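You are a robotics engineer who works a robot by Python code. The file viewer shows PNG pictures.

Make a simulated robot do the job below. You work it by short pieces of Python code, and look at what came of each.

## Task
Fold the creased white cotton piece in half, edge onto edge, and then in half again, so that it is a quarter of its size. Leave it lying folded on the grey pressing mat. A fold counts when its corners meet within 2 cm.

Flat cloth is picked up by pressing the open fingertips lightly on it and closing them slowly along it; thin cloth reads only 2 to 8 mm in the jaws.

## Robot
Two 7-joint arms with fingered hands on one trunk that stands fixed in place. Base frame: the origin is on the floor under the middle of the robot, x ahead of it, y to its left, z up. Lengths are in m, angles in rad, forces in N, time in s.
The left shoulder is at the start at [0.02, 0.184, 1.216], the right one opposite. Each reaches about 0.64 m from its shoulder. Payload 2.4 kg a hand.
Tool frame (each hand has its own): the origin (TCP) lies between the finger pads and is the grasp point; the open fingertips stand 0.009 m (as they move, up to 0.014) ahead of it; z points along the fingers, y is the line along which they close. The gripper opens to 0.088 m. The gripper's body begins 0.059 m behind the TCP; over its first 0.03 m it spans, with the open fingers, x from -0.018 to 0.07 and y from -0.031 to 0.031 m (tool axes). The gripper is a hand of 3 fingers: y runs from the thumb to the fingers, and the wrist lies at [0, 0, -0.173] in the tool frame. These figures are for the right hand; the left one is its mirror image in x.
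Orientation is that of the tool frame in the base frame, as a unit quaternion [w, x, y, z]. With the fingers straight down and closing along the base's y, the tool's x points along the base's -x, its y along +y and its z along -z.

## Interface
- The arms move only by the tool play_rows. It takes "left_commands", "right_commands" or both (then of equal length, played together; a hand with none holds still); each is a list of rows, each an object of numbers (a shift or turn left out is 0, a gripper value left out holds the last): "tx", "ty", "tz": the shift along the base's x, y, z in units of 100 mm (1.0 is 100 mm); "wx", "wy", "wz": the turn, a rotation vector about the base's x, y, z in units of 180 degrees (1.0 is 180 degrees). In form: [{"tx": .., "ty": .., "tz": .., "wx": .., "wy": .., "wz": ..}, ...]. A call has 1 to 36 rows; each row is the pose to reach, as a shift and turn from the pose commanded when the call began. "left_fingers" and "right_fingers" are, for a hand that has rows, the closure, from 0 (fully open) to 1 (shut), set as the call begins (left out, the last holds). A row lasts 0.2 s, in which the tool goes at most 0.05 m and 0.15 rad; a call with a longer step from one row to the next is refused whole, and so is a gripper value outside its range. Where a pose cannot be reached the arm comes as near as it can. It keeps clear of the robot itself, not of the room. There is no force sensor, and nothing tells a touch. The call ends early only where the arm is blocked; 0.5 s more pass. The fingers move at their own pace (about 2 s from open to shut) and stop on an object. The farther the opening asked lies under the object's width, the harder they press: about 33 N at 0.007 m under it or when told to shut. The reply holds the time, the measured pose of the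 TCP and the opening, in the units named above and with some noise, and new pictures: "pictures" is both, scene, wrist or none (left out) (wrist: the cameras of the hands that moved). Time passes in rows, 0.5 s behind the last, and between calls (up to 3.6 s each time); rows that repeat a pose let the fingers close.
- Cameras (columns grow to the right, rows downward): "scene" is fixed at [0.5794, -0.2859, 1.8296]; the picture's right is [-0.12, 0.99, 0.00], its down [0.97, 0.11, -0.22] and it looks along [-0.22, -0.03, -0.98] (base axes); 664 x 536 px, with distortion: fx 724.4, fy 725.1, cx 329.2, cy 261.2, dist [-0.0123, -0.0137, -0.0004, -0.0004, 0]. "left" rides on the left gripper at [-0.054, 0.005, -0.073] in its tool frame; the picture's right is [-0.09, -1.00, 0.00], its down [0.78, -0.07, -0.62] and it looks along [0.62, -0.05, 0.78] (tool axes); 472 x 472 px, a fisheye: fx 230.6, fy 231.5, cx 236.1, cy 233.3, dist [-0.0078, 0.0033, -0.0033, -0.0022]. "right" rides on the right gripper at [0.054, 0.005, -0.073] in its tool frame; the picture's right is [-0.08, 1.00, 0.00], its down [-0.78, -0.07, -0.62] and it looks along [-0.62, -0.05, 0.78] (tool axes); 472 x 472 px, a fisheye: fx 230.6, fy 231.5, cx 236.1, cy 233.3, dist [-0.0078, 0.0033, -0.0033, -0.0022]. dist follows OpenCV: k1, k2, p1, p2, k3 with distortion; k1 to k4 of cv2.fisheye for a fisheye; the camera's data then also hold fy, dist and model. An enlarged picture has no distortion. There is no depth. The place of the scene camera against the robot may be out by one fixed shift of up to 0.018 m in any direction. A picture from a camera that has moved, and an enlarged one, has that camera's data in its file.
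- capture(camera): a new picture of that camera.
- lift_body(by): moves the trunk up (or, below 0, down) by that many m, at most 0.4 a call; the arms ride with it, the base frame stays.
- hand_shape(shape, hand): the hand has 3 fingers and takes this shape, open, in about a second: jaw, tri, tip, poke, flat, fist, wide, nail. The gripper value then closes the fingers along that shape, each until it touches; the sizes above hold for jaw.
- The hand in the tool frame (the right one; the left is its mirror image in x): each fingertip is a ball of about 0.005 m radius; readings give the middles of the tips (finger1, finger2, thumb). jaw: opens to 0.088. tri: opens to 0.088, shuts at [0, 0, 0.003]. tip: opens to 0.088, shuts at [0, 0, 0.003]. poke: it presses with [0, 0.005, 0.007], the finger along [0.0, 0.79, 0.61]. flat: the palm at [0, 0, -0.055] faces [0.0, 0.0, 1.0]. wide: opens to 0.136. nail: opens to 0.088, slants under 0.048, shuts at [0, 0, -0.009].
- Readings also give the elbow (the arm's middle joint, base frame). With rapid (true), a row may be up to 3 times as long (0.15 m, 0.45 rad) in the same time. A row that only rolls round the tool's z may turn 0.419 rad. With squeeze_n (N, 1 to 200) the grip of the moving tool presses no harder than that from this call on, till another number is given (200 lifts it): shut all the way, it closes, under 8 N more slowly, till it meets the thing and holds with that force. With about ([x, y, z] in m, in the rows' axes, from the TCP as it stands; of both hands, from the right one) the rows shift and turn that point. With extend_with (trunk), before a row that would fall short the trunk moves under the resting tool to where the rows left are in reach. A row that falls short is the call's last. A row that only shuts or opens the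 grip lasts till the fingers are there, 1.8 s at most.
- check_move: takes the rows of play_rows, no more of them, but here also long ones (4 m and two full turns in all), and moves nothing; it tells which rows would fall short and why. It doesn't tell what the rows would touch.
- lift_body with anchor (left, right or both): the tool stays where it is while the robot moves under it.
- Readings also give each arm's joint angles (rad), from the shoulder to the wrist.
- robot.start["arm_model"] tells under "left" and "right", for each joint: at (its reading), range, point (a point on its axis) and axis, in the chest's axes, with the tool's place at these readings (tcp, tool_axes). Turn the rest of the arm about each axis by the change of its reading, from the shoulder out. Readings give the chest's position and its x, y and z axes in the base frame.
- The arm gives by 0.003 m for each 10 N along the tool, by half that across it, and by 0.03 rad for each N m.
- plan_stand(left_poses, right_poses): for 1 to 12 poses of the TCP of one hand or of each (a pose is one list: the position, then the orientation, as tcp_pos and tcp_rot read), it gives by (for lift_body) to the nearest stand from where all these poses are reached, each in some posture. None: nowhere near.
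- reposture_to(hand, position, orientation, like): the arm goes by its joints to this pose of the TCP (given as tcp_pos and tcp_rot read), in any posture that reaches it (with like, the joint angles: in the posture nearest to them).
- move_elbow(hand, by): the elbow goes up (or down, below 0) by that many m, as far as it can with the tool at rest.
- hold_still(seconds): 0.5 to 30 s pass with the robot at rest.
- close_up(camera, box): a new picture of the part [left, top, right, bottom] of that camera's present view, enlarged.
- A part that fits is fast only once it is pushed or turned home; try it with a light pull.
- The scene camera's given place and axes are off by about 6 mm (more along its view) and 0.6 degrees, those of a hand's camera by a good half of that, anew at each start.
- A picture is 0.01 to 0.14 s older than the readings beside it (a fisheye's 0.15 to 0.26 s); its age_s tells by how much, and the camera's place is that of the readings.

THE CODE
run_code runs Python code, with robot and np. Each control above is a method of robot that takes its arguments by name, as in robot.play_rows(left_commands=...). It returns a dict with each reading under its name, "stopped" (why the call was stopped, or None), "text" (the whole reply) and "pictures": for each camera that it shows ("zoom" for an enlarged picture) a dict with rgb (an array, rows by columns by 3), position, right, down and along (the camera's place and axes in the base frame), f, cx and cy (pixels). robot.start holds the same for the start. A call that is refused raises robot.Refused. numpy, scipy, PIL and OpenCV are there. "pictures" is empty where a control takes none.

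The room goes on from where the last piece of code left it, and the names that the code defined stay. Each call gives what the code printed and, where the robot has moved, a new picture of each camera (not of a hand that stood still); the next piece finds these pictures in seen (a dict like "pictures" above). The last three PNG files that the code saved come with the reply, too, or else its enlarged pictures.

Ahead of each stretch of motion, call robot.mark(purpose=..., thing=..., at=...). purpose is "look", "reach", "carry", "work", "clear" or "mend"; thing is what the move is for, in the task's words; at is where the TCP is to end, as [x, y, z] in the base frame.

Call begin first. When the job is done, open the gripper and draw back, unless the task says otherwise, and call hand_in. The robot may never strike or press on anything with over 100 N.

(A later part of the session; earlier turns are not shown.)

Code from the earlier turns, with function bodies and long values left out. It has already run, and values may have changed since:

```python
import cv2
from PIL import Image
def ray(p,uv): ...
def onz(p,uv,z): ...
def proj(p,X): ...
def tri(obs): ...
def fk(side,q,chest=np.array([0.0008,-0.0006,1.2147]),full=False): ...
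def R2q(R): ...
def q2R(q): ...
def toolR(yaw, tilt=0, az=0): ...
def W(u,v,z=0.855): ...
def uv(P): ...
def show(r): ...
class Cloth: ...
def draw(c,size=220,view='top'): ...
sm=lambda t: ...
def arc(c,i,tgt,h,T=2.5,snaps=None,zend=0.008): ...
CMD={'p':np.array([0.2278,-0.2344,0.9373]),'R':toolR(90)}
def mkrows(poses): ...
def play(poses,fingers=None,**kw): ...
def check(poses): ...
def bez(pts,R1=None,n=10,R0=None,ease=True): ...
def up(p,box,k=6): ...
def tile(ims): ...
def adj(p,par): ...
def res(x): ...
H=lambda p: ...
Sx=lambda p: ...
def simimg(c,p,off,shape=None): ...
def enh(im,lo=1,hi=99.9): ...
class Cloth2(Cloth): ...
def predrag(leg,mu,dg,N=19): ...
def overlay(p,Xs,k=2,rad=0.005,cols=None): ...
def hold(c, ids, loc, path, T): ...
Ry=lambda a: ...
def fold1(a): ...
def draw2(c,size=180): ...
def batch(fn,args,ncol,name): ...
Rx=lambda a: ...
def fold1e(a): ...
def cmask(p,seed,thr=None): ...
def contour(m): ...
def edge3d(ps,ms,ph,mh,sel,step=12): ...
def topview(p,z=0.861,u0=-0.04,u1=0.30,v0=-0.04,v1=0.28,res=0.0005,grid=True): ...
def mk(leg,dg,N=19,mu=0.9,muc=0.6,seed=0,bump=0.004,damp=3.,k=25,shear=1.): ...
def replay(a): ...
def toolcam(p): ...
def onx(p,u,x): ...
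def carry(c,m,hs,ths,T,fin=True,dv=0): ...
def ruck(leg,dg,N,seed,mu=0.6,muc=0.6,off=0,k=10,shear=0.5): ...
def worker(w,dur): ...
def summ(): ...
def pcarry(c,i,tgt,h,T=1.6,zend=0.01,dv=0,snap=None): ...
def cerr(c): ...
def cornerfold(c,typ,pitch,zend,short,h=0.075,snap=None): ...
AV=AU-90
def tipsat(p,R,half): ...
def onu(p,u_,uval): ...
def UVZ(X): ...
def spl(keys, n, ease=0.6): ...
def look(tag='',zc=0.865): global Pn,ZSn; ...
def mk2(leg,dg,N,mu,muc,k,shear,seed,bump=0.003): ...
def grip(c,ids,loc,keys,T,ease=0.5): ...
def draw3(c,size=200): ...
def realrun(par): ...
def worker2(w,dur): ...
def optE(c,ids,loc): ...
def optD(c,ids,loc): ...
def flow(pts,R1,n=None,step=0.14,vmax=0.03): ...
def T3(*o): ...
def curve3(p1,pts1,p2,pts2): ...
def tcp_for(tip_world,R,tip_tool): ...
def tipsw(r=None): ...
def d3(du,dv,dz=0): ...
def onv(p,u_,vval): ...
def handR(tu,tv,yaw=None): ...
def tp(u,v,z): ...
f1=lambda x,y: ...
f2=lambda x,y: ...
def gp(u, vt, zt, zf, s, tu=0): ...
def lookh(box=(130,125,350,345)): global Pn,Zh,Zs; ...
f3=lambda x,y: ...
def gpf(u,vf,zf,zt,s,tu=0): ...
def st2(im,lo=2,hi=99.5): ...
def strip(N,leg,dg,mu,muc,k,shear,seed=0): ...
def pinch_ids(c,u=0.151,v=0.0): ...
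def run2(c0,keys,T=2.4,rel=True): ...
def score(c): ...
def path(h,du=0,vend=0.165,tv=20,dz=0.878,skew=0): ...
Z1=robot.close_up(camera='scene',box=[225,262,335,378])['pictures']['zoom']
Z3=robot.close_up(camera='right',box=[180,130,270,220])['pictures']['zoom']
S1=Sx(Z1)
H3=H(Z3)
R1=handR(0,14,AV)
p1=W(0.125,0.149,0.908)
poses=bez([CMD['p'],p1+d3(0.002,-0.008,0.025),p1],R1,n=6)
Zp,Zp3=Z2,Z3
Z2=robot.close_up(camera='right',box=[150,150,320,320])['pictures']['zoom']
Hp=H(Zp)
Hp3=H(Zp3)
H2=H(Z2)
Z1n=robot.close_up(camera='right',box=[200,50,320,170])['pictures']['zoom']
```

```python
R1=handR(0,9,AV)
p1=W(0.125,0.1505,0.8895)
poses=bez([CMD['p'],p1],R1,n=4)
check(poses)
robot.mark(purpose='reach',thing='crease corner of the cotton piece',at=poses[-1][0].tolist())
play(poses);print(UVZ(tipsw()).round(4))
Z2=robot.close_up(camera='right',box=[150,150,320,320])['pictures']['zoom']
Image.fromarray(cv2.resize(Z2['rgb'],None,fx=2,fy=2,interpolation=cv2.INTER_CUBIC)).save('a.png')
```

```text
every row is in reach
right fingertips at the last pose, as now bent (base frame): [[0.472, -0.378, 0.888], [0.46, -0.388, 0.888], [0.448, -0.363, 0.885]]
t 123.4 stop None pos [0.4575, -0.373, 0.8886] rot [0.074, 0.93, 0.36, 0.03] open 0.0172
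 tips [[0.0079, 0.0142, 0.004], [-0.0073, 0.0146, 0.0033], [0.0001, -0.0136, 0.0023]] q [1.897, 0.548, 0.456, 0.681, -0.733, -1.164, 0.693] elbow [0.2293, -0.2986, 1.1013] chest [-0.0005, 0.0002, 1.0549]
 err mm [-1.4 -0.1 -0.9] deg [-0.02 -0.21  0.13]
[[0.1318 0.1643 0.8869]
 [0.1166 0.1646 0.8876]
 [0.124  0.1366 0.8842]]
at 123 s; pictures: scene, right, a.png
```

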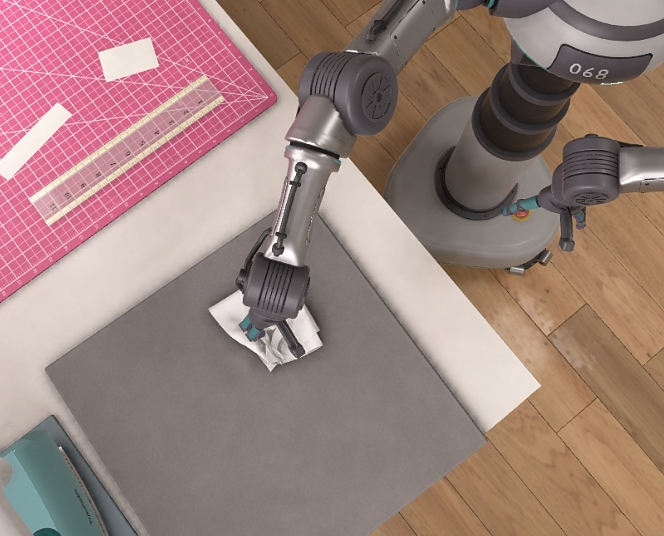

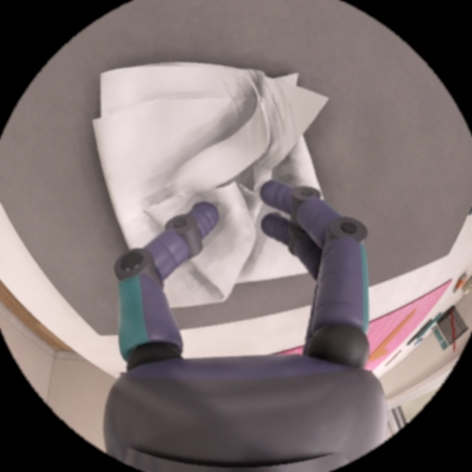

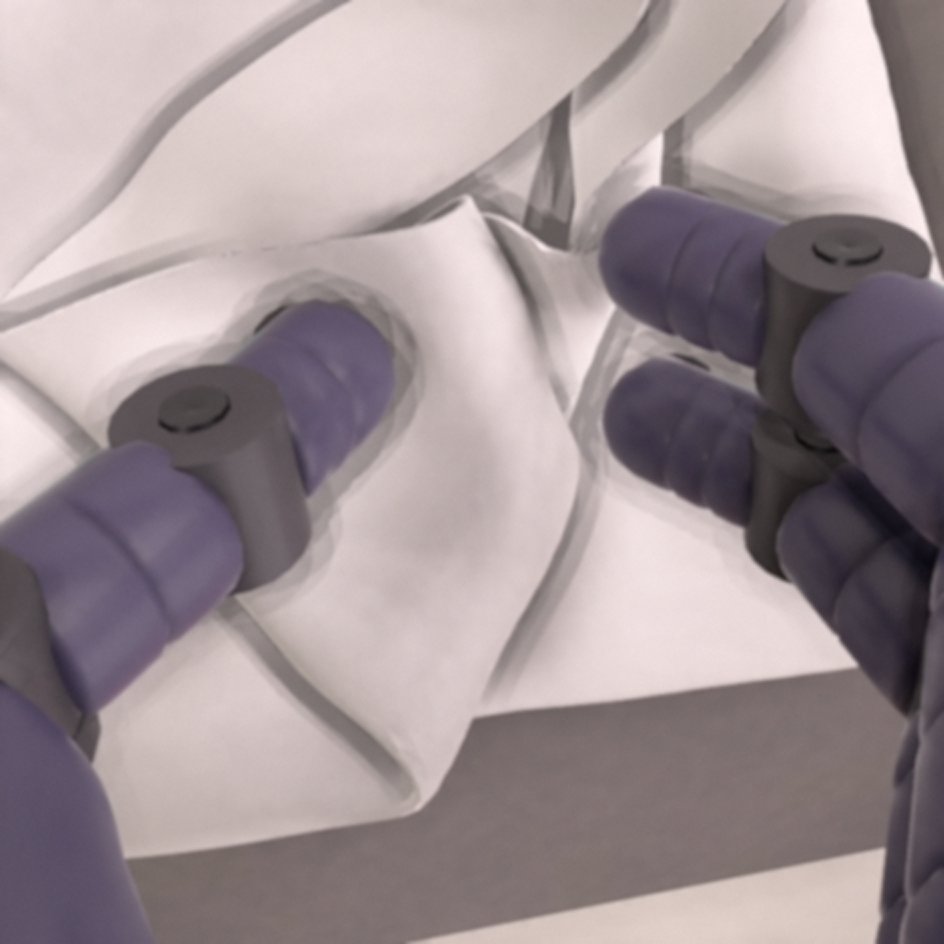

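```python
Hq=H(Z2)
for nm,px,uu in [('N',(467,198),0.1345),('side',(530,320),0.122),('bulge',(578,460),0.107),('Ztip',(565,250),0.130),('S',(490,215),0.133)]:
    print(nm,[UVZ(onu(Hq,f2(*px),u_))[0].round(4).tolist() for u_ in (uu-0.003,uu,uu+0.003)])
Image.fromarray(overlay(Hq,tipsw(),k=2)).save('a.png')
```

```text
N [[0.1315, 0.151, 0.8677], [0.1345, 0.1503, 0.8739], [0.1375, 0.1497, 0.8801]]
side [[0.119, 0.1556, 0.8697], [0.122, 0.1548, 0.8745], [0.125, 0.1541, 0.8793]]
bulge [[0.104, 0.1589, 0.8734], [0.107, 0.1581, 0.877], [0.11, 0.1574, 0.8807]]
Ztip [[0.127, 0.1589, 0.8717], [0.13, 0.1578, 0.8772], [0.133, 0.1567, 0.8826]]
S [[0.13, 0.1528, 0.8687], [0.133, 0.152, 0.8746], [0.136, 0.1513, 0.8806]]
at 123 s; pictures: a.png
```

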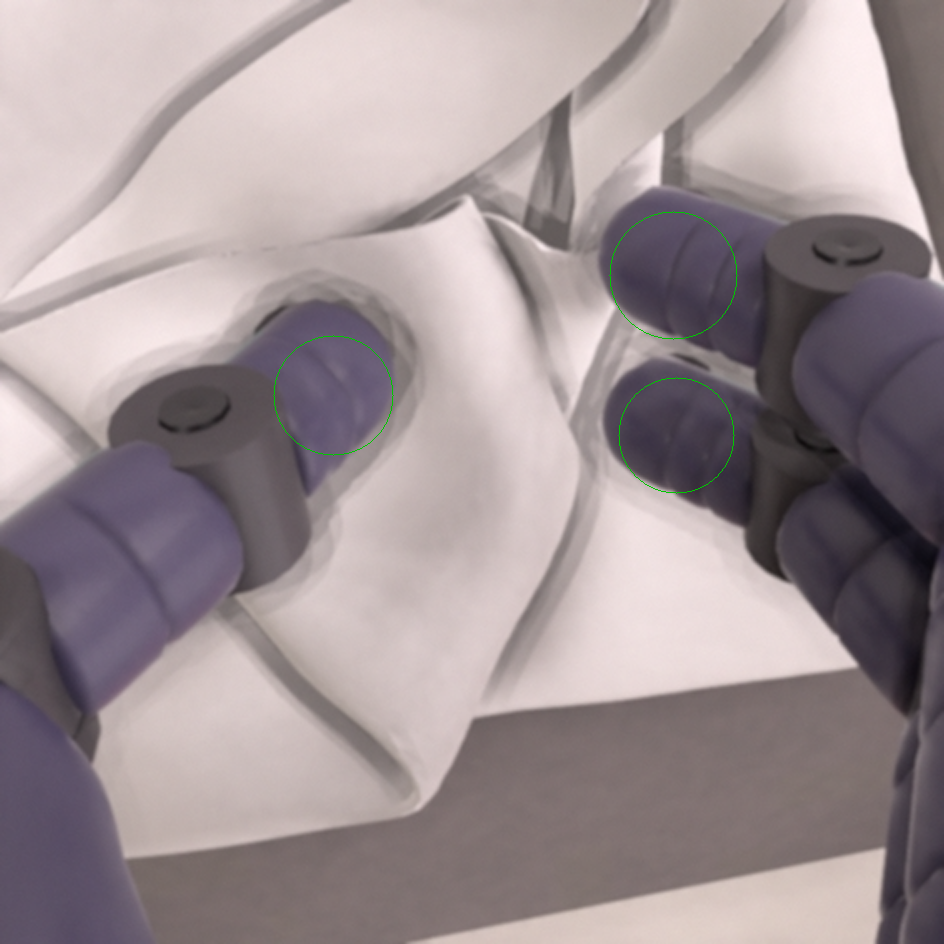

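```python
tt=np.array([0.0001,-0.0136,0.0026]);K2=np.array([0.077,0.139])
def arcpose(a,r,z,tv,yaw,tu=0):
    R=handR(tu,tv,yaw);q=K2+r*np.array([np.cos(np.radians(a)),np.sin(np.radians(a))]);return (tcp_for(W(q[0],q[1],z),R,tt),R)
print(UVZ(CMD['p']+CMD['R']@tt))
k=[arcpose(-1,0.048,0.8815,11,AV-1),arcpose(6,0.048,0.8795,13,AV-5),arcpose(15,0.048,0.879,15,AV-11),arcpose(25,0.048,0.879,17,AV-18),arcpose(33,0.048,0.879,19,AV-24),arcpose(38,0.048,0.879,20,AV-28)]
check(k)
robot.mark(purpose='work',thing='crease corner of the cotton piece',at=k[-1][0].tolist())
play(k);print(UVZ(tipsw()).round(4))
look()
Z2=robot.close_up(camera='right',box=[110,110,330,330])['pictures']['zoom']
Image.fromarray(cv2.resize(Z2['rgb'],None,fx=2,fy=2,interpolation=cv2.INTER_CUBIC)).save('c.png')
```

```text
[[0.1251     0.13747417 0.8848045 ]]
every row is in reach
right fingertips at the last pose, as now bent (base frame): [[0.475, -0.417, 0.887], [0.459, -0.421, 0.885], [0.461, -0.392, 0.879]]
t 124.9 stop None pos [0.4641, -0.4052, 0.8851] rot [0.14, 0.978, 0.122, 0.099] open 0.0172
 tips [[0.0079, 0.0142, 0.004], [-0.0073, 0.0146, 0.0033], [0.0001, -0.0136, 0.0023]] q [1.981, 0.564, 0.269, 0.846, -0.768, -0.895, 1.253] elbow [0.2173, -0.3067, 1.116] chest [-0.0005, 0.0001, 1.0549]
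 err mm [-1.5 -0.1 -0.4] deg [0.23 0.14 0.03]
[[0.1075 0.1946 0.8868]
 [0.0939 0.1879 0.8852]
 [0.1136 0.1674 0.8789]]
at 125 s; pictures: scene, right, a.png, b.png, c.png
```

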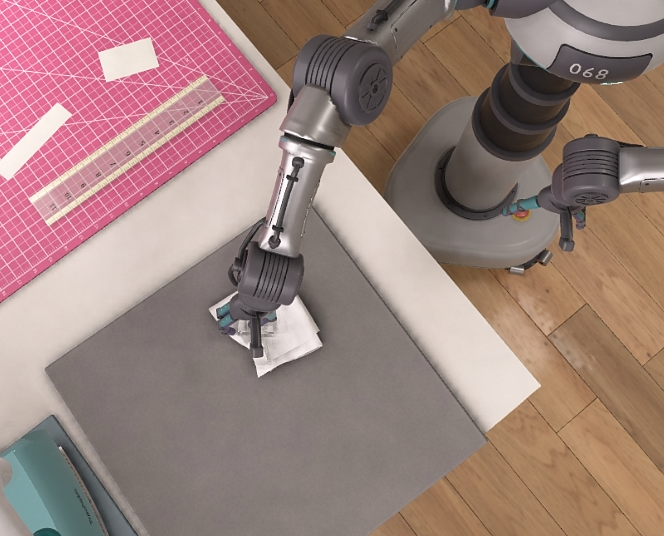

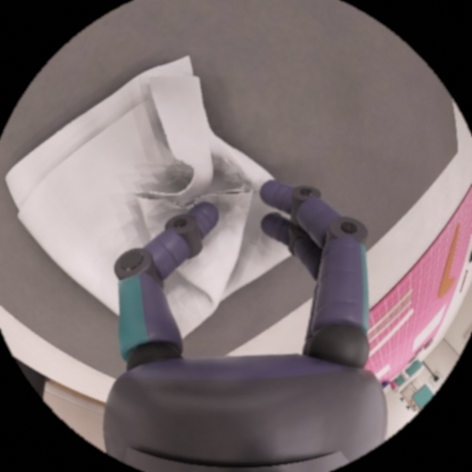

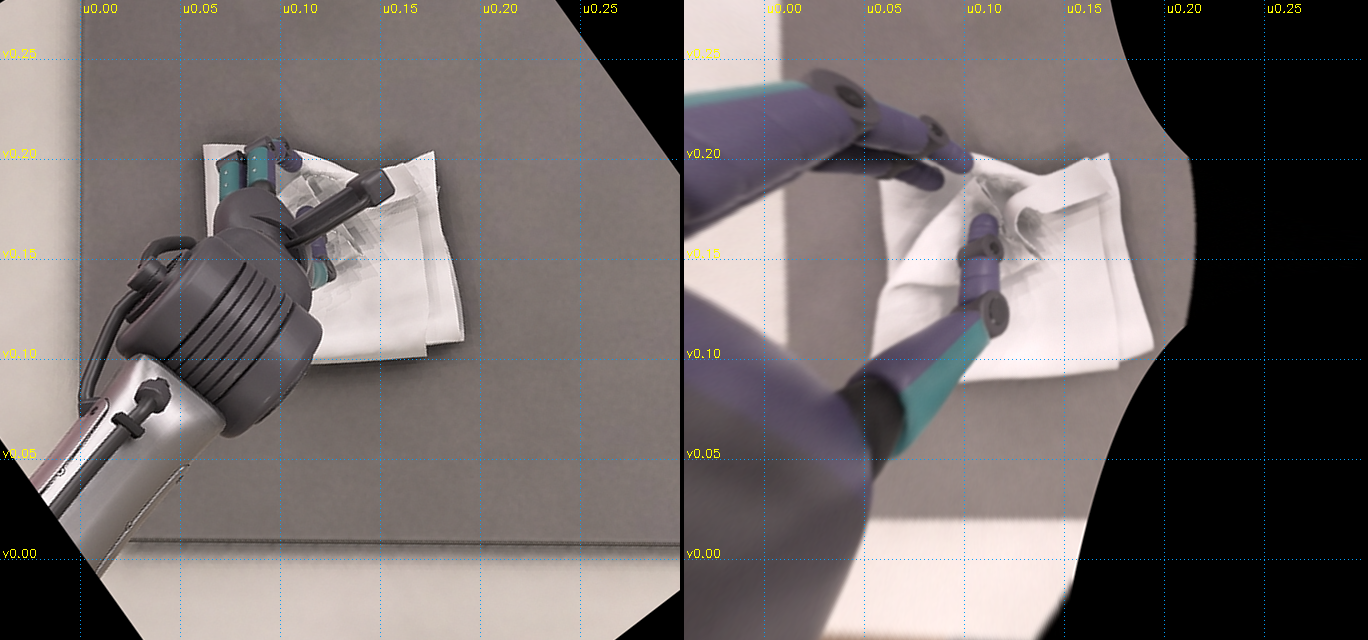

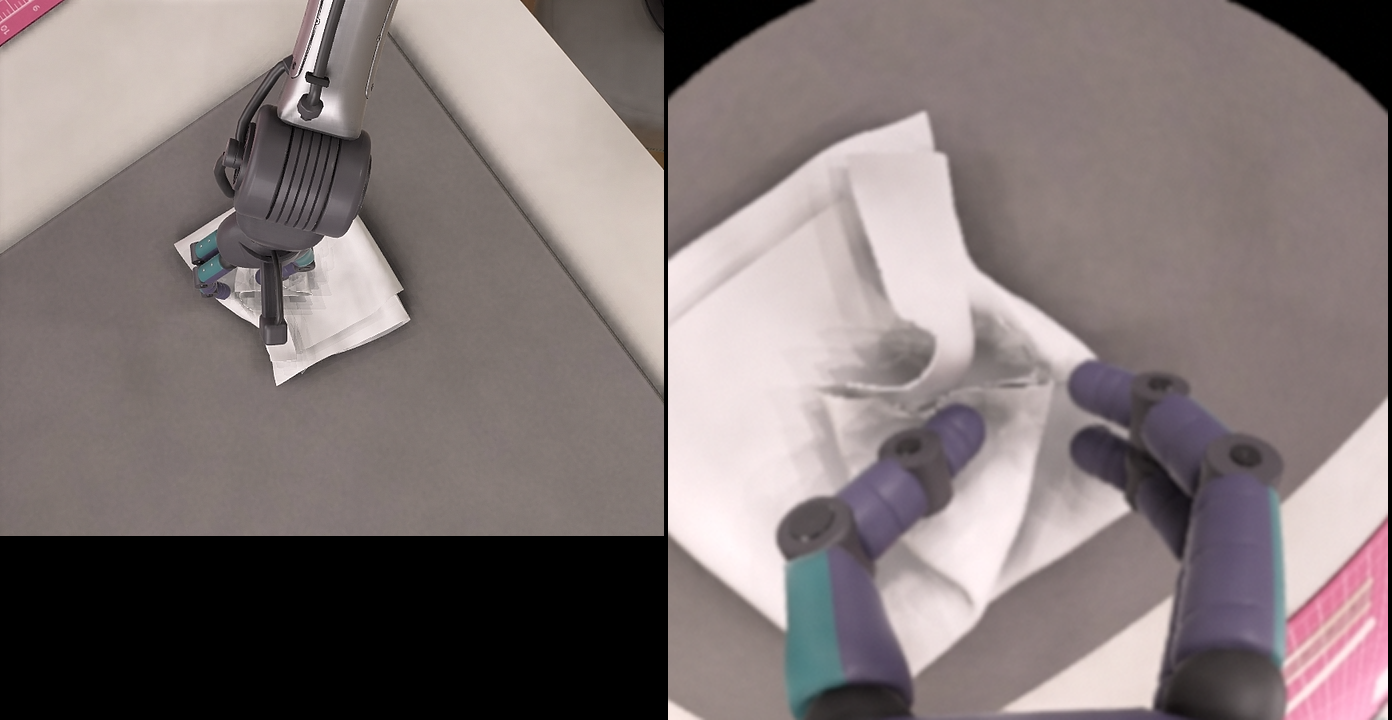

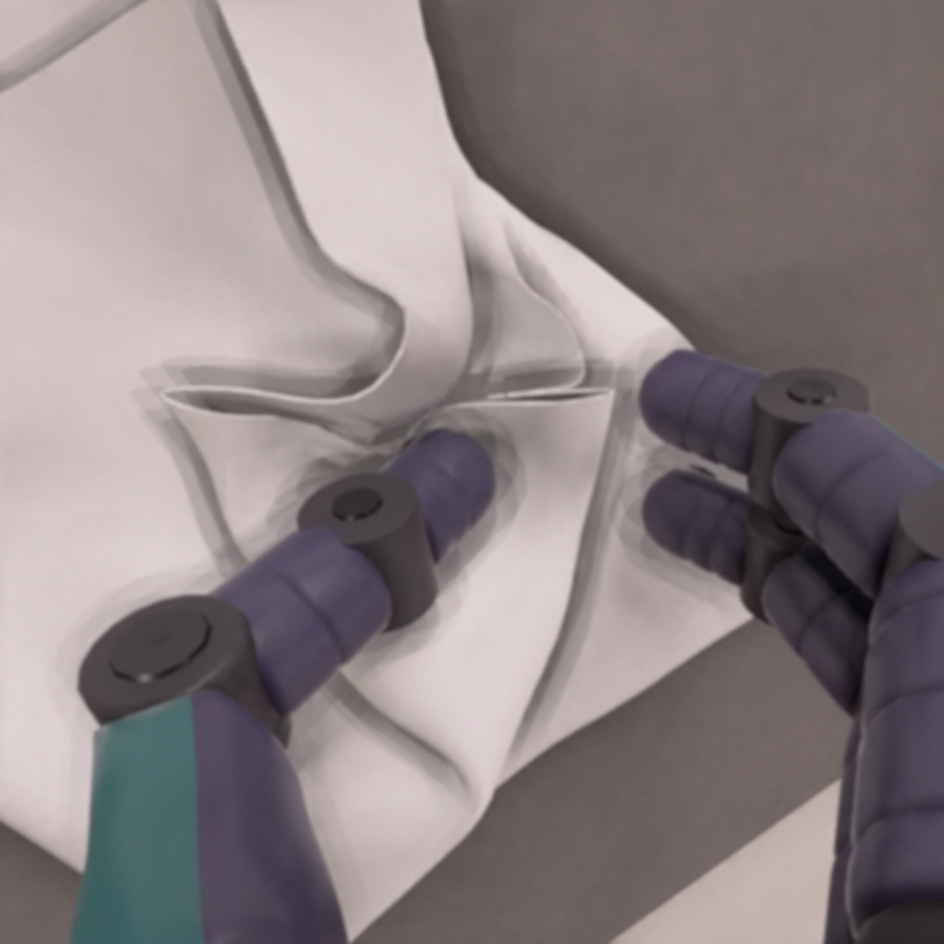

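```python
k=[arcpose(44,0.048,0.8787,20,AV-32),arcpose(53,0.0485,0.878,20.5,AV-38),arcpose(63,0.049,0.8775,21,AV-45),arcpose(72,0.0495,0.877,21.5,AV-52),arcpose(79,0.050,0.877,22,AV-57),arcpose(82,0.050,0.877,22,AV-59)]
check(k)
robot.mark(purpose='work',thing='crease corner of the cotton piece',at=k[-1][0].tolist())
play(k);print(UVZ(tipsw()).round(4))
look()
Z2=robot.close_up(camera='right',box=[90,90,330,330])['pictures']['zoom']
Image.fromarray(cv2.resize(Z2['rgb'],None,fx=2,fy=2,interpolation=cv2.INTER_CUBIC)).save('c.png')
```

```text
every row is in reach
right fingertips at the last pose, as now bent (base frame): [[0.451, -0.456, 0.883], [0.436, -0.452, 0.879], [0.452, -0.428, 0.877]]
t 126.7 stop None pos [0.4471, -0.4412, 0.881] rot [0.122, 0.971, -0.143, 0.148] open 0.0172
 tips [[0.0079, 0.0142, 0.004], [-0.0073, 0.0146, 0.0033], [0.0001, -0.0136, 0.0023]] q [2.035, 0.634, 0.175, 0.92, -0.766, -0.796, 1.754] elbow [0.2072, -0.3223, 1.1234] chest [-0.0005, 0.0002, 1.0544]
 err mm [-1.9 -0.7 -1. ] deg [-0.12 -0.04  0.03]
[[0.0623 0.2077 0.8826]
 [0.0541 0.1956 0.8784]
 [0.0821 0.1876 0.8763]]
at 127 s; pictures: scene, right, a.png, b.png, c.png
```

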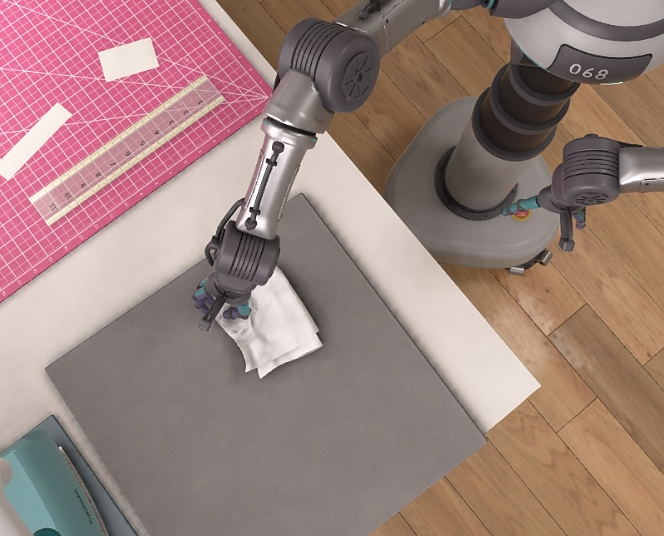

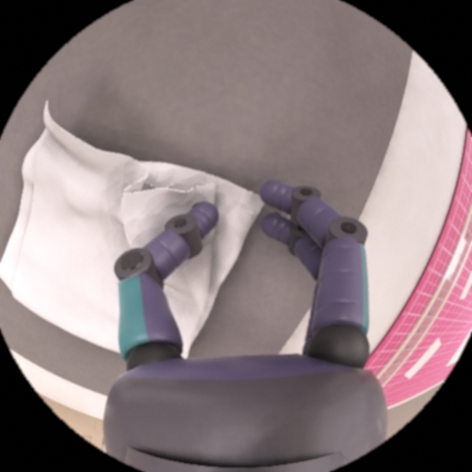

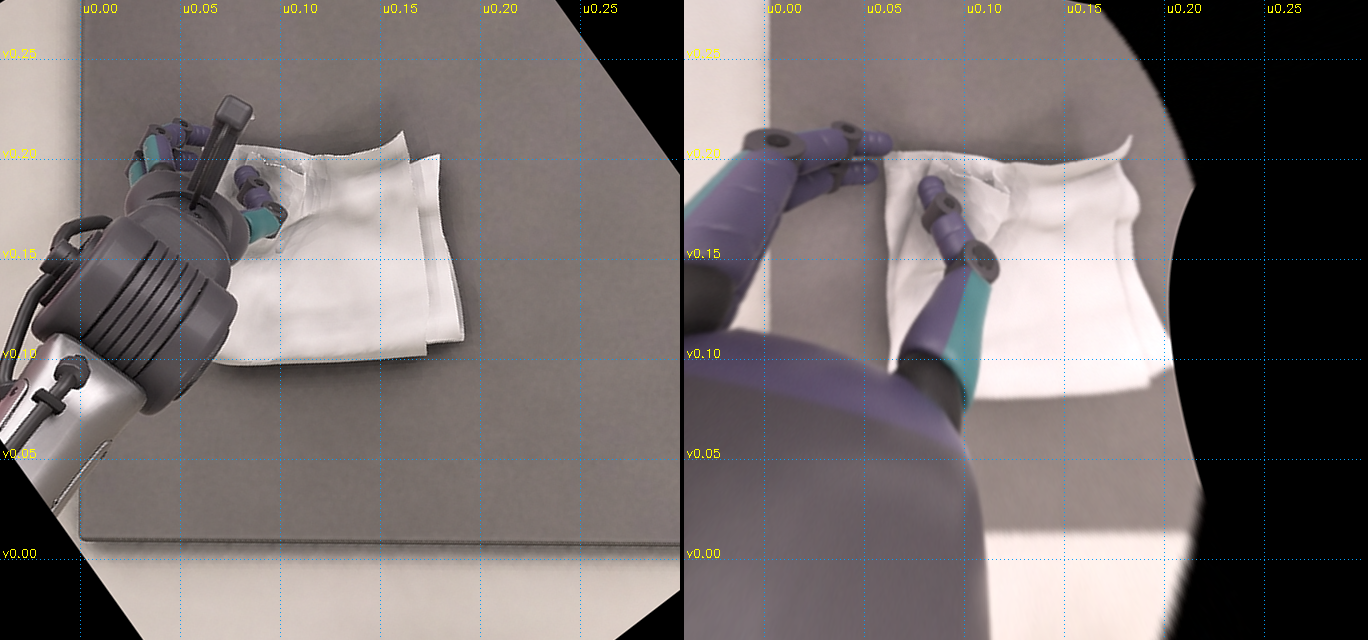

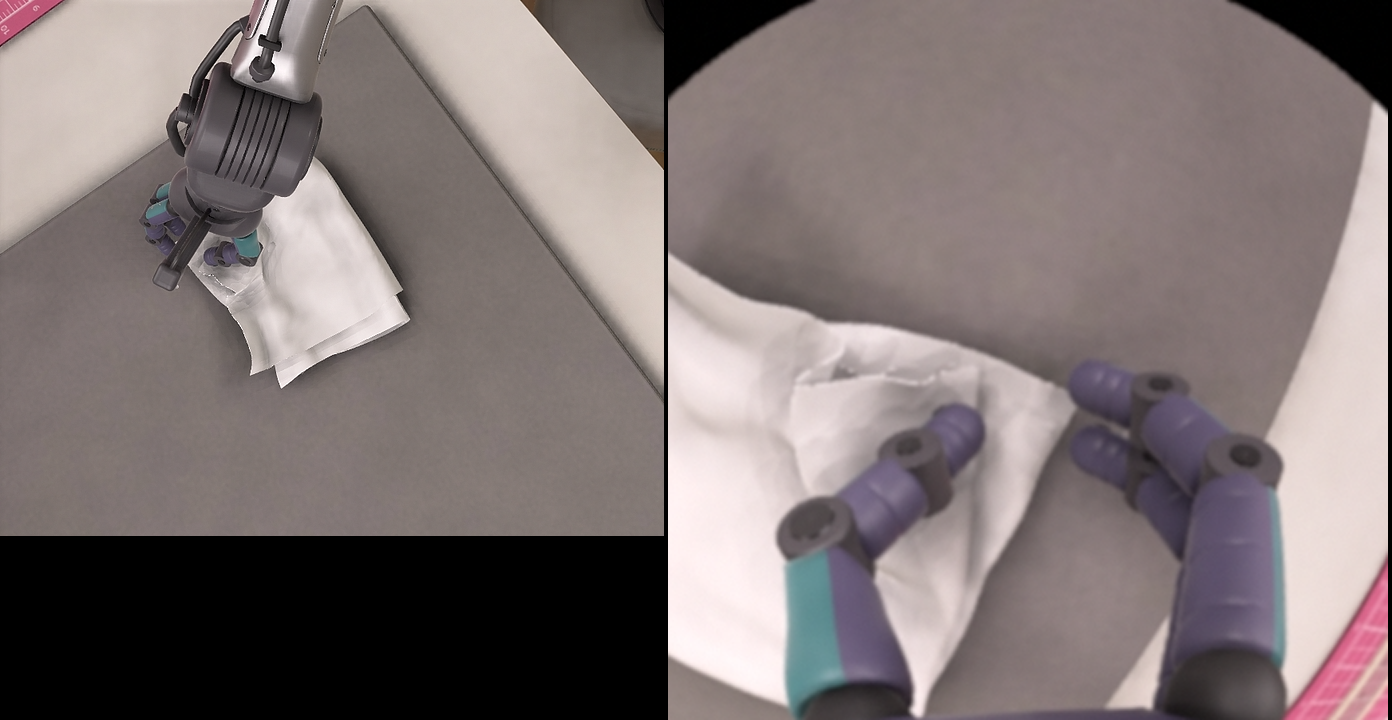

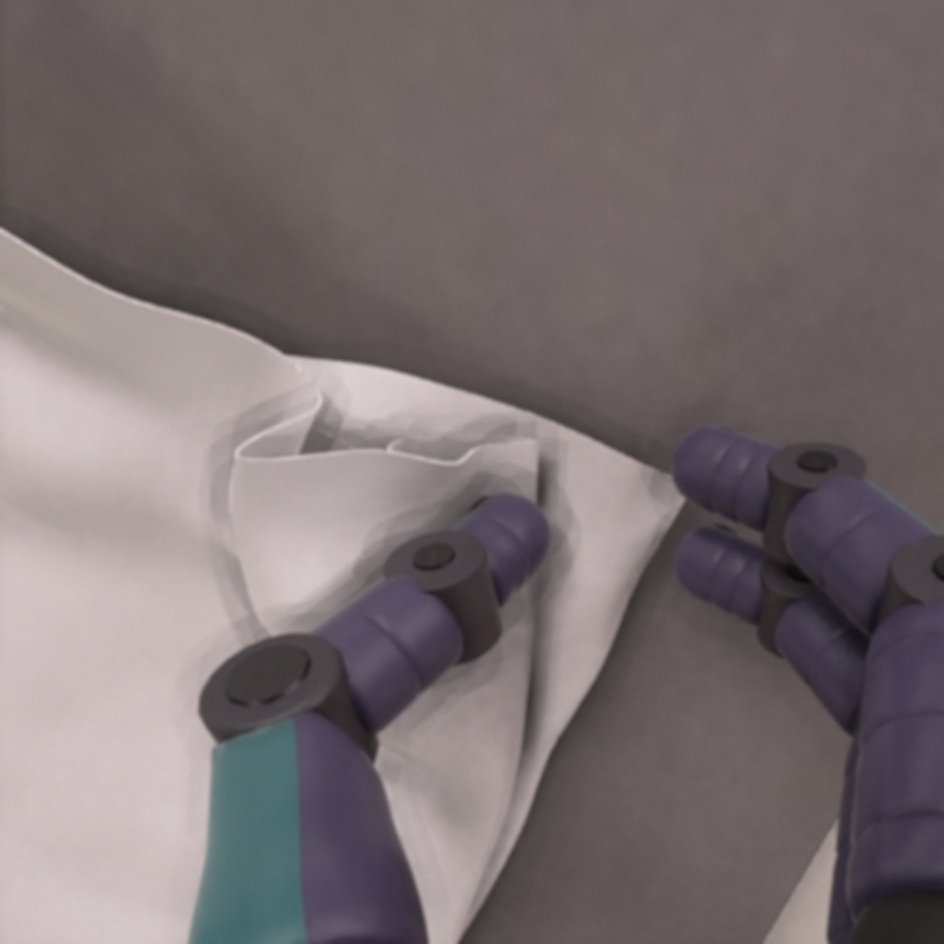

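```python
Z3=robot.close_up(camera='right',box=[115,150,235,240])['pictures']['zoom']
Z4=robot.close_up(camera='right',box=[10,80,130,220])['pictures']['zoom']
Z1=robot.close_up(camera='scene',box=[205,295,300,390])['pictures']['zoom']
Image.fromarray(cv2.resize(Z3['rgb'],None,fx=2,fy=2,interpolation=cv2.INTER_CUBIC)).save('a.png')
Image.fromarray(cv2.resize(Z1['rgb'],None,fx=2,fy=2,interpolation=cv2.INTER_CUBIC)).save('b.png')
Image.fromarray(cv2.resize(Z4['rgb'],None,fx=1.5,fy=1.5,interpolation=cv2.INTER_CUBIC)).save('c.png')
print(UVZ(H(Z3)['position']))
```

```text
[[0.09585314 0.20786259 0.96802976]]
at 127 s; pictures: a.png, b.png, c.png
```

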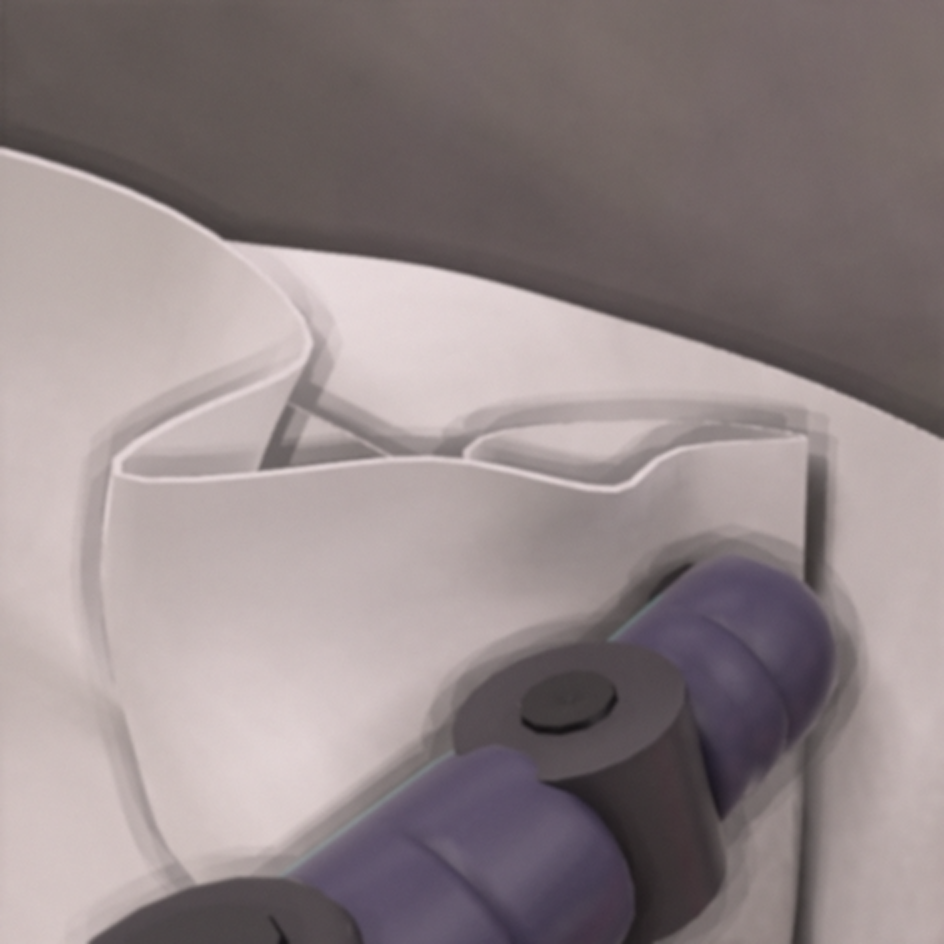

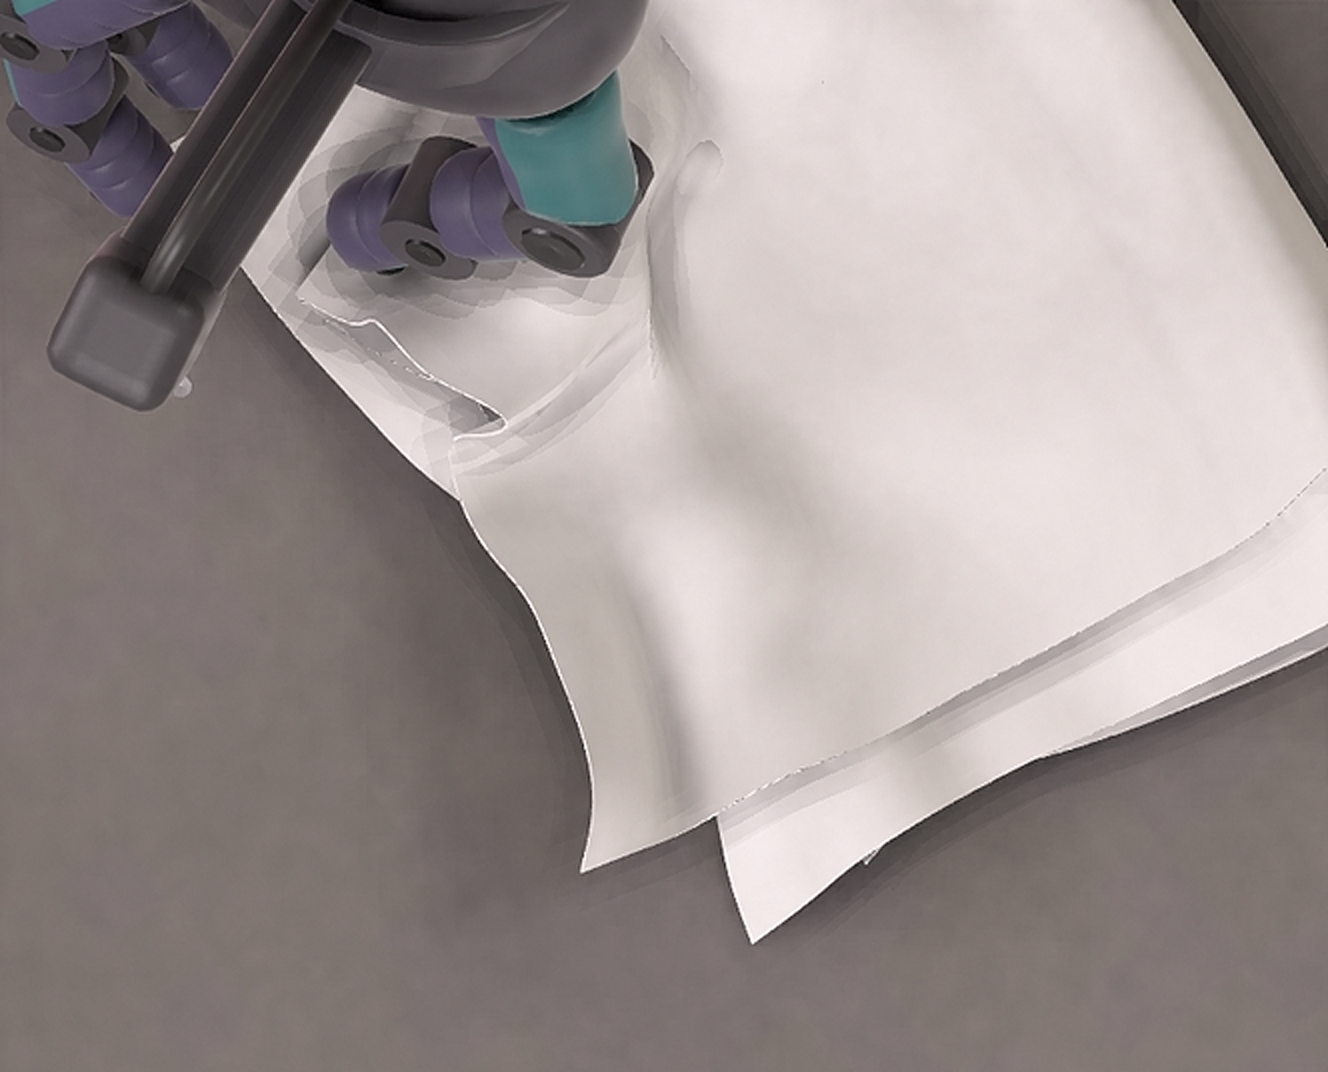

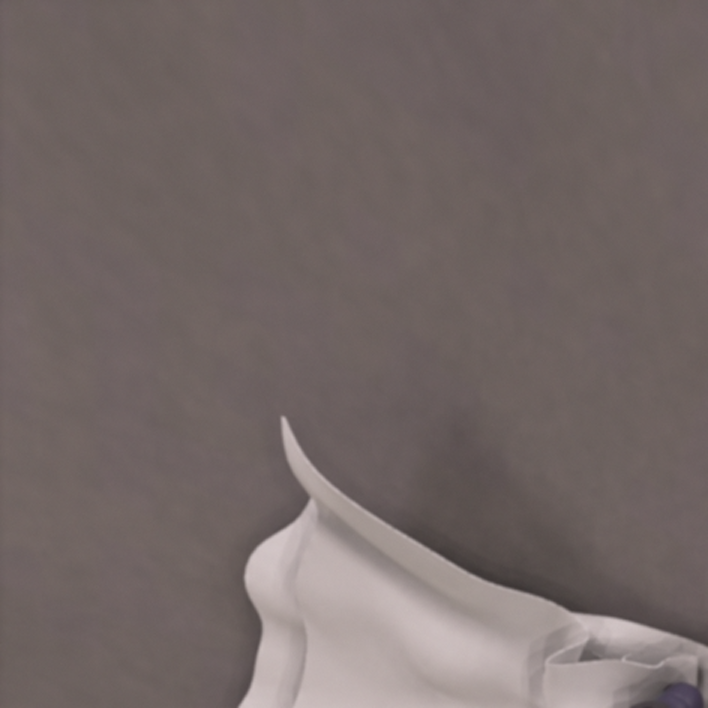

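```python
S1=Sx(Z1);H3=H(Z3);H4=H(Z4)
print('N',T3((S1,f2(298,297)),(H3,f2(805,437))))
print('notch',T3((S1,f2(372,321)),(H3,f2(625,489))))
print('turn',T3((S1,f2(506,426)),(H3,f2(116,468))))
print('lower bend',T3((S1,f2(455,440)),(H3,f2(308,350))))
print('B',T3((S1,f2(582,872)),(H4,f1(283,417))))
print('lower hem');curve3(H3,[f2(*a) for a in [(300,250),(430,267),(600,313),(800,378),(920,428)]],S1,[f2(*a) for a in [(460,500),(415,465),(370,415),(320,362),(280,312),(243,268)]])
print('inner hem');curve3(H3,[f2(*a) for a in [(480,440),(560,424),(650,420),(740,427)]],S1,[f2(*a) for a in [(425,377),(395,367),(370,350),(340,328),(310,308)]])
print('outer hem');curve3(H3,[f2(*a) for a in [(200,479),(300,468),(420,458),(520,473),(680,452),(740,443)]],S1,[f2(*a) for a in [(506,426),(480,405),(440,382),(410,358),(385,332),(372,321),(350,322),(325,312),(298,297)]])
for nm,px,z in [('A',(752,943),0.863),('C',(868,865),0.862)]:print(nm,UVZ(onz(S1,f2(*px),z)).round(4))
tw=tipsw();print('thumb check',T3((S1,f2(357,218)),(H3,f2(745,645))),UVZ(tw[2]).round(4))
```

```text
N ([0.087, 0.2024, 0.8794], [1.4, 1.4])
notch ([0.0951, 0.1966, 0.8831], [1.4, 1.4])
turn ([0.1162, 0.1902, 0.8916], [1.4, 1.4])
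lower bend ([0.1122, 0.1965, 0.8787], [1.2, 1.2])
B ([0.164, 0.2121, 0.8877], [0.9, 0.9])
lower hem
   (149.75, 124.75) ([0.1065, 0.2032, 0.914], [0.0, 0.0])
   (214.75, 133.25) ([0.1039, 0.2037, 0.9053], [0.0, 0.0])
   (299.75, 156.25) ([0.0978, 0.2045, 0.9021], [0.0, 0.0])
   (399.75, 188.75) ([0.0894, 0.2052, 0.9003], [0.0, 0.0])
   (459.75, 213.75) ([0.084, 0.2055, 0.8964], [0.9, 0.9])
inner hem
   (239.75, 219.75) ([0.0993, 0.2005, 0.9189], [0.0, 0.0])
   (279.75, 211.75) ([0.0975, 0.2009, 0.9114], [0.0, 0.0])
   (324.75, 209.75) ([0.0946, 0.2016, 0.9037], [0.1, 0.1])
   (369.75, 213.25) ([0.0905, 0.2018, 0.8856], [0.9, 0.9])
outer hem
   (99.75, 239.25) ([0.1071, 0.1954, 0.915], [0.0, 0.0])
   (149.75, 233.75) ([0.1053, 0.1957, 0.9094], [0.0, 0.0])
   (209.75, 228.75) ([0.1024, 0.1962, 0.9012], [0.0, 0.0])
   (259.75, 236.25) ([0.0976, 0.201, 0.9251], [0.0, 0.0])
   (339.75, 225.75) ([0.0935, 0.2016, 0.9086], [0.4, 0.4])
   (369.75, 221.25) ([0.091, 0.2019, 0.8969], [0.7, 0.7])
A [[0.1795 0.2027 0.863 ]]
C [[0.1799 0.1865 0.862 ]]
thumb check ([0.0864, 0.1919, 0.8914], [0.3, 0.3]) [[0.0821 0.1876 0.8763]]
at 127 s; pictures: none, as the robot has not moved
```

```python
k=[arcpose(76,0.050,0.8765,20,AV-57),arcpose(67,0.0505,0.876,18,AV-54),arcpose(58,0.051,0.876,16.5,AV-51),arcpose(50,0.0515,0.876,15.5,AV-48),arcpose(45,0.052,0.876,15,AV-46)]
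for p,R in k:print(UVZ(tipsat(p,R,0.014)).round(4).tolist())
check(k)
robot.mark(purpose='mend',thing='crease corner of the cotton piece',at=k[-1][0].tolist())
play(k);print(UVZ(tipsw()).round(4))
look()
Z2=robot.close_up(camera='right',box=[130,120,330,320])['pictures']['zoom']
Image.fromarray(cv2.resize(Z2['rgb'],None,fx=2,fy=2,interpolation=cv2.INTER_CUBIC)).save('c.png')
```

```text
[[0.0703, 0.208, 0.8835], [0.0615, 0.1954, 0.8789], [0.0894, 0.1874, 0.876]]
[[0.079, 0.2071, 0.8826], [0.0696, 0.1948, 0.8786], [0.097, 0.1853, 0.8755]]
[[0.0875, 0.2049, 0.8823], [0.0775, 0.193, 0.8788], [0.1043, 0.182, 0.8755]]
[[0.0949, 0.202, 0.8821], [0.0842, 0.1906, 0.8789], [0.1103, 0.1782, 0.8755]]
[[0.0994, 0.1999, 0.882], [0.0883, 0.1888, 0.8791], [0.114, 0.1755, 0.8755]]
every row is in reach
right fingertips at the last pose, as now bent (base frame): [[0.471, -0.427, 0.881], [0.455, -0.426, 0.879], [0.465, -0.398, 0.876]]
t 128.2 stop None pos [0.4635, -0.4115, 0.8802] rot [0.093, 0.991, -0.034, 0.092] open 0.0172
 tips [[0.0079, 0.0142, 0.004], [-0.0073, 0.0146, 0.0033], [0.0001, -0.0136, 0.0023]] q [1.826, 0.548, 0.356, 0.555, -0.648, -1.075, 1.393] elbow [0.2284, -0.3013, 1.0845] chest [-0.0005, 0.0002, 1.0544]
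 err mm [-2.4  0.5 -0.7] deg [ 0.09 -0.15 -0.11]
[[0.0977 0.1982 0.8804]
 [0.0869 0.1877 0.8782]
 [0.1124 0.1737 0.8756]]
at 128 s; pictures: scene, right, a.png, b.png, c.png
```

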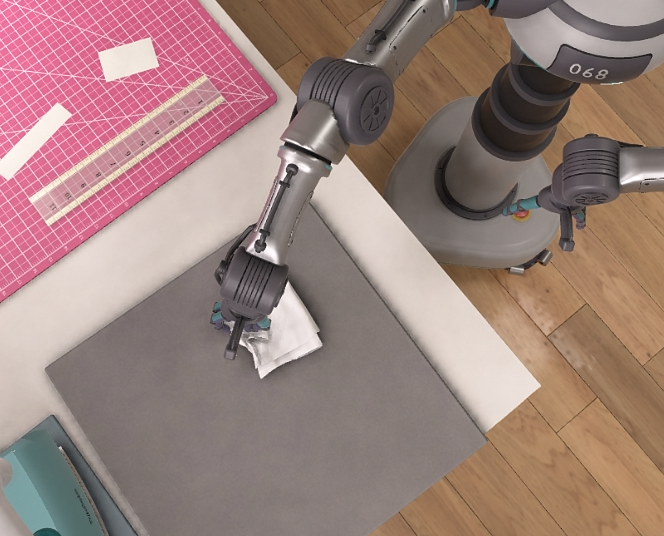

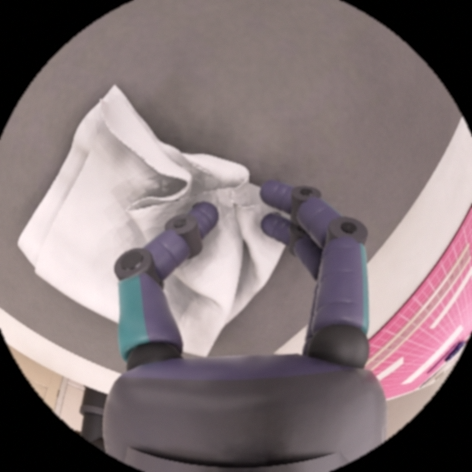

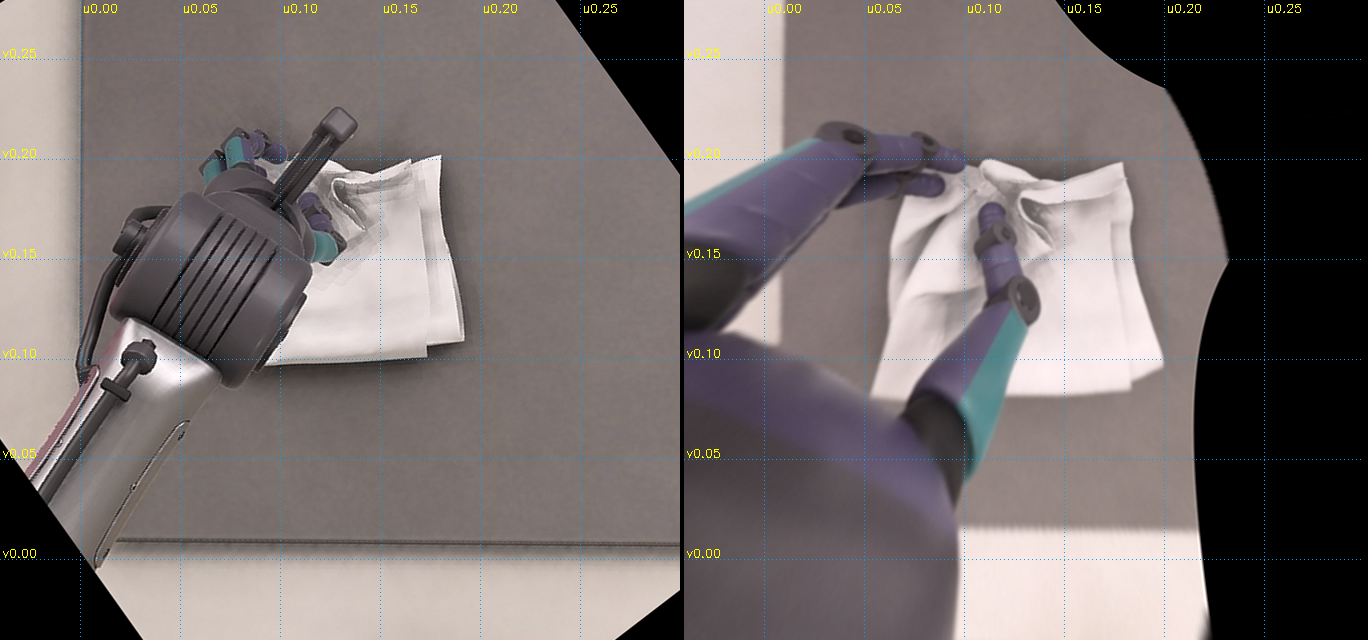

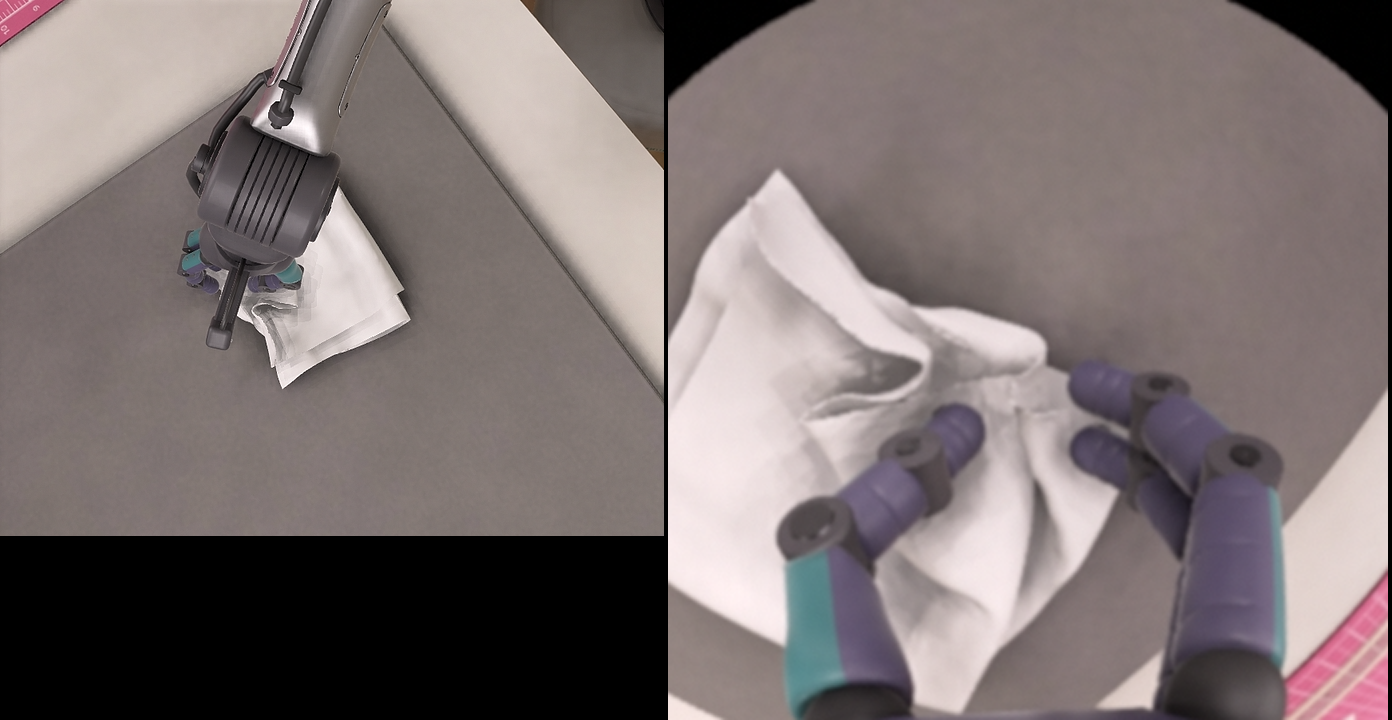

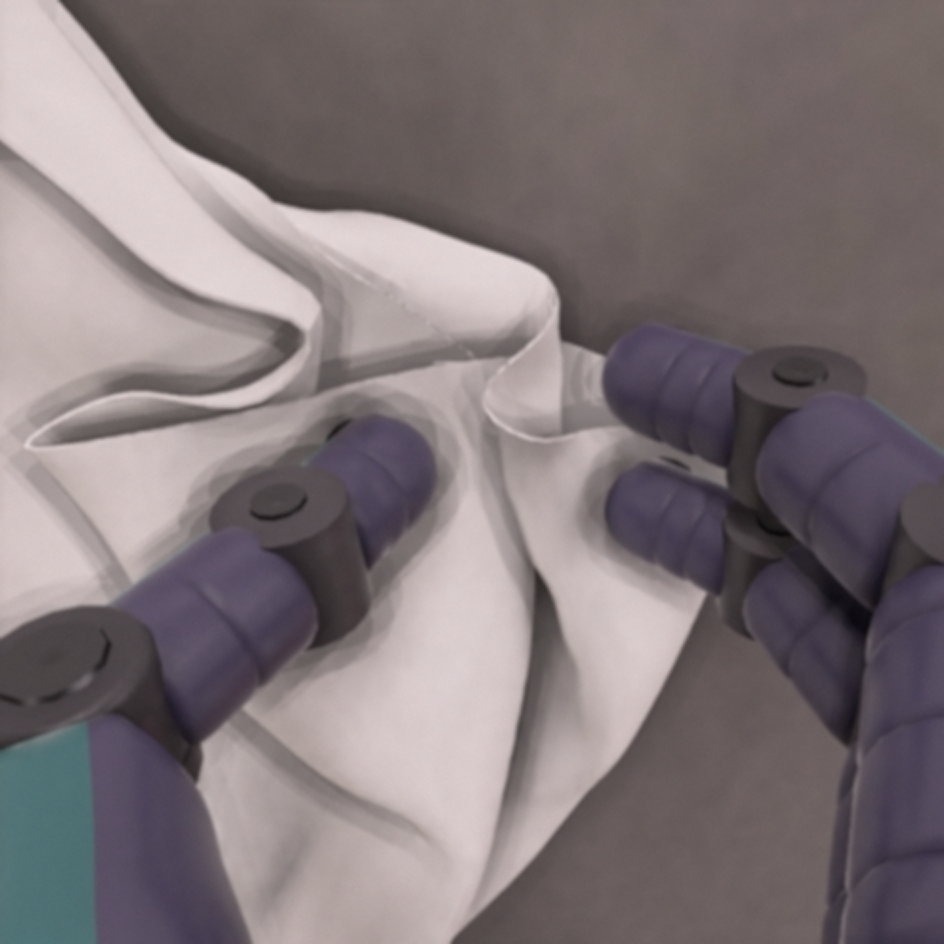

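```python
Z3=robot.close_up(camera='right',box=[190,155,290,255])['pictures']['zoom']
Z4=robot.close_up(camera='right',box=[190,215,330,355])['pictures']['zoom']
Z1=robot.close_up(camera='scene',box=[200,290,300,390])['pictures']['zoom']
Image.fromarray(cv2.resize(Z3['rgb'],None,fx=2,fy=2,interpolation=cv2.INTER_CUBIC)).save('a.png')
Image.fromarray(cv2.resize(Z1['rgb'],None,fx=2,fy=2,interpolation=cv2.INTER_CUBIC)).save('b.png')
Image.fromarray(cv2.resize(Z4['rgb'],None,fx=1.5,fy=1.5,interpolation=cv2.INTER_CUBIC)).save('c.png')
print(UVZ(H(Z3)['position']))
```

```text
[[0.13853972 0.20264262 0.96086939]]
at 128 s; pictures: a.png, b.png, c.png
```

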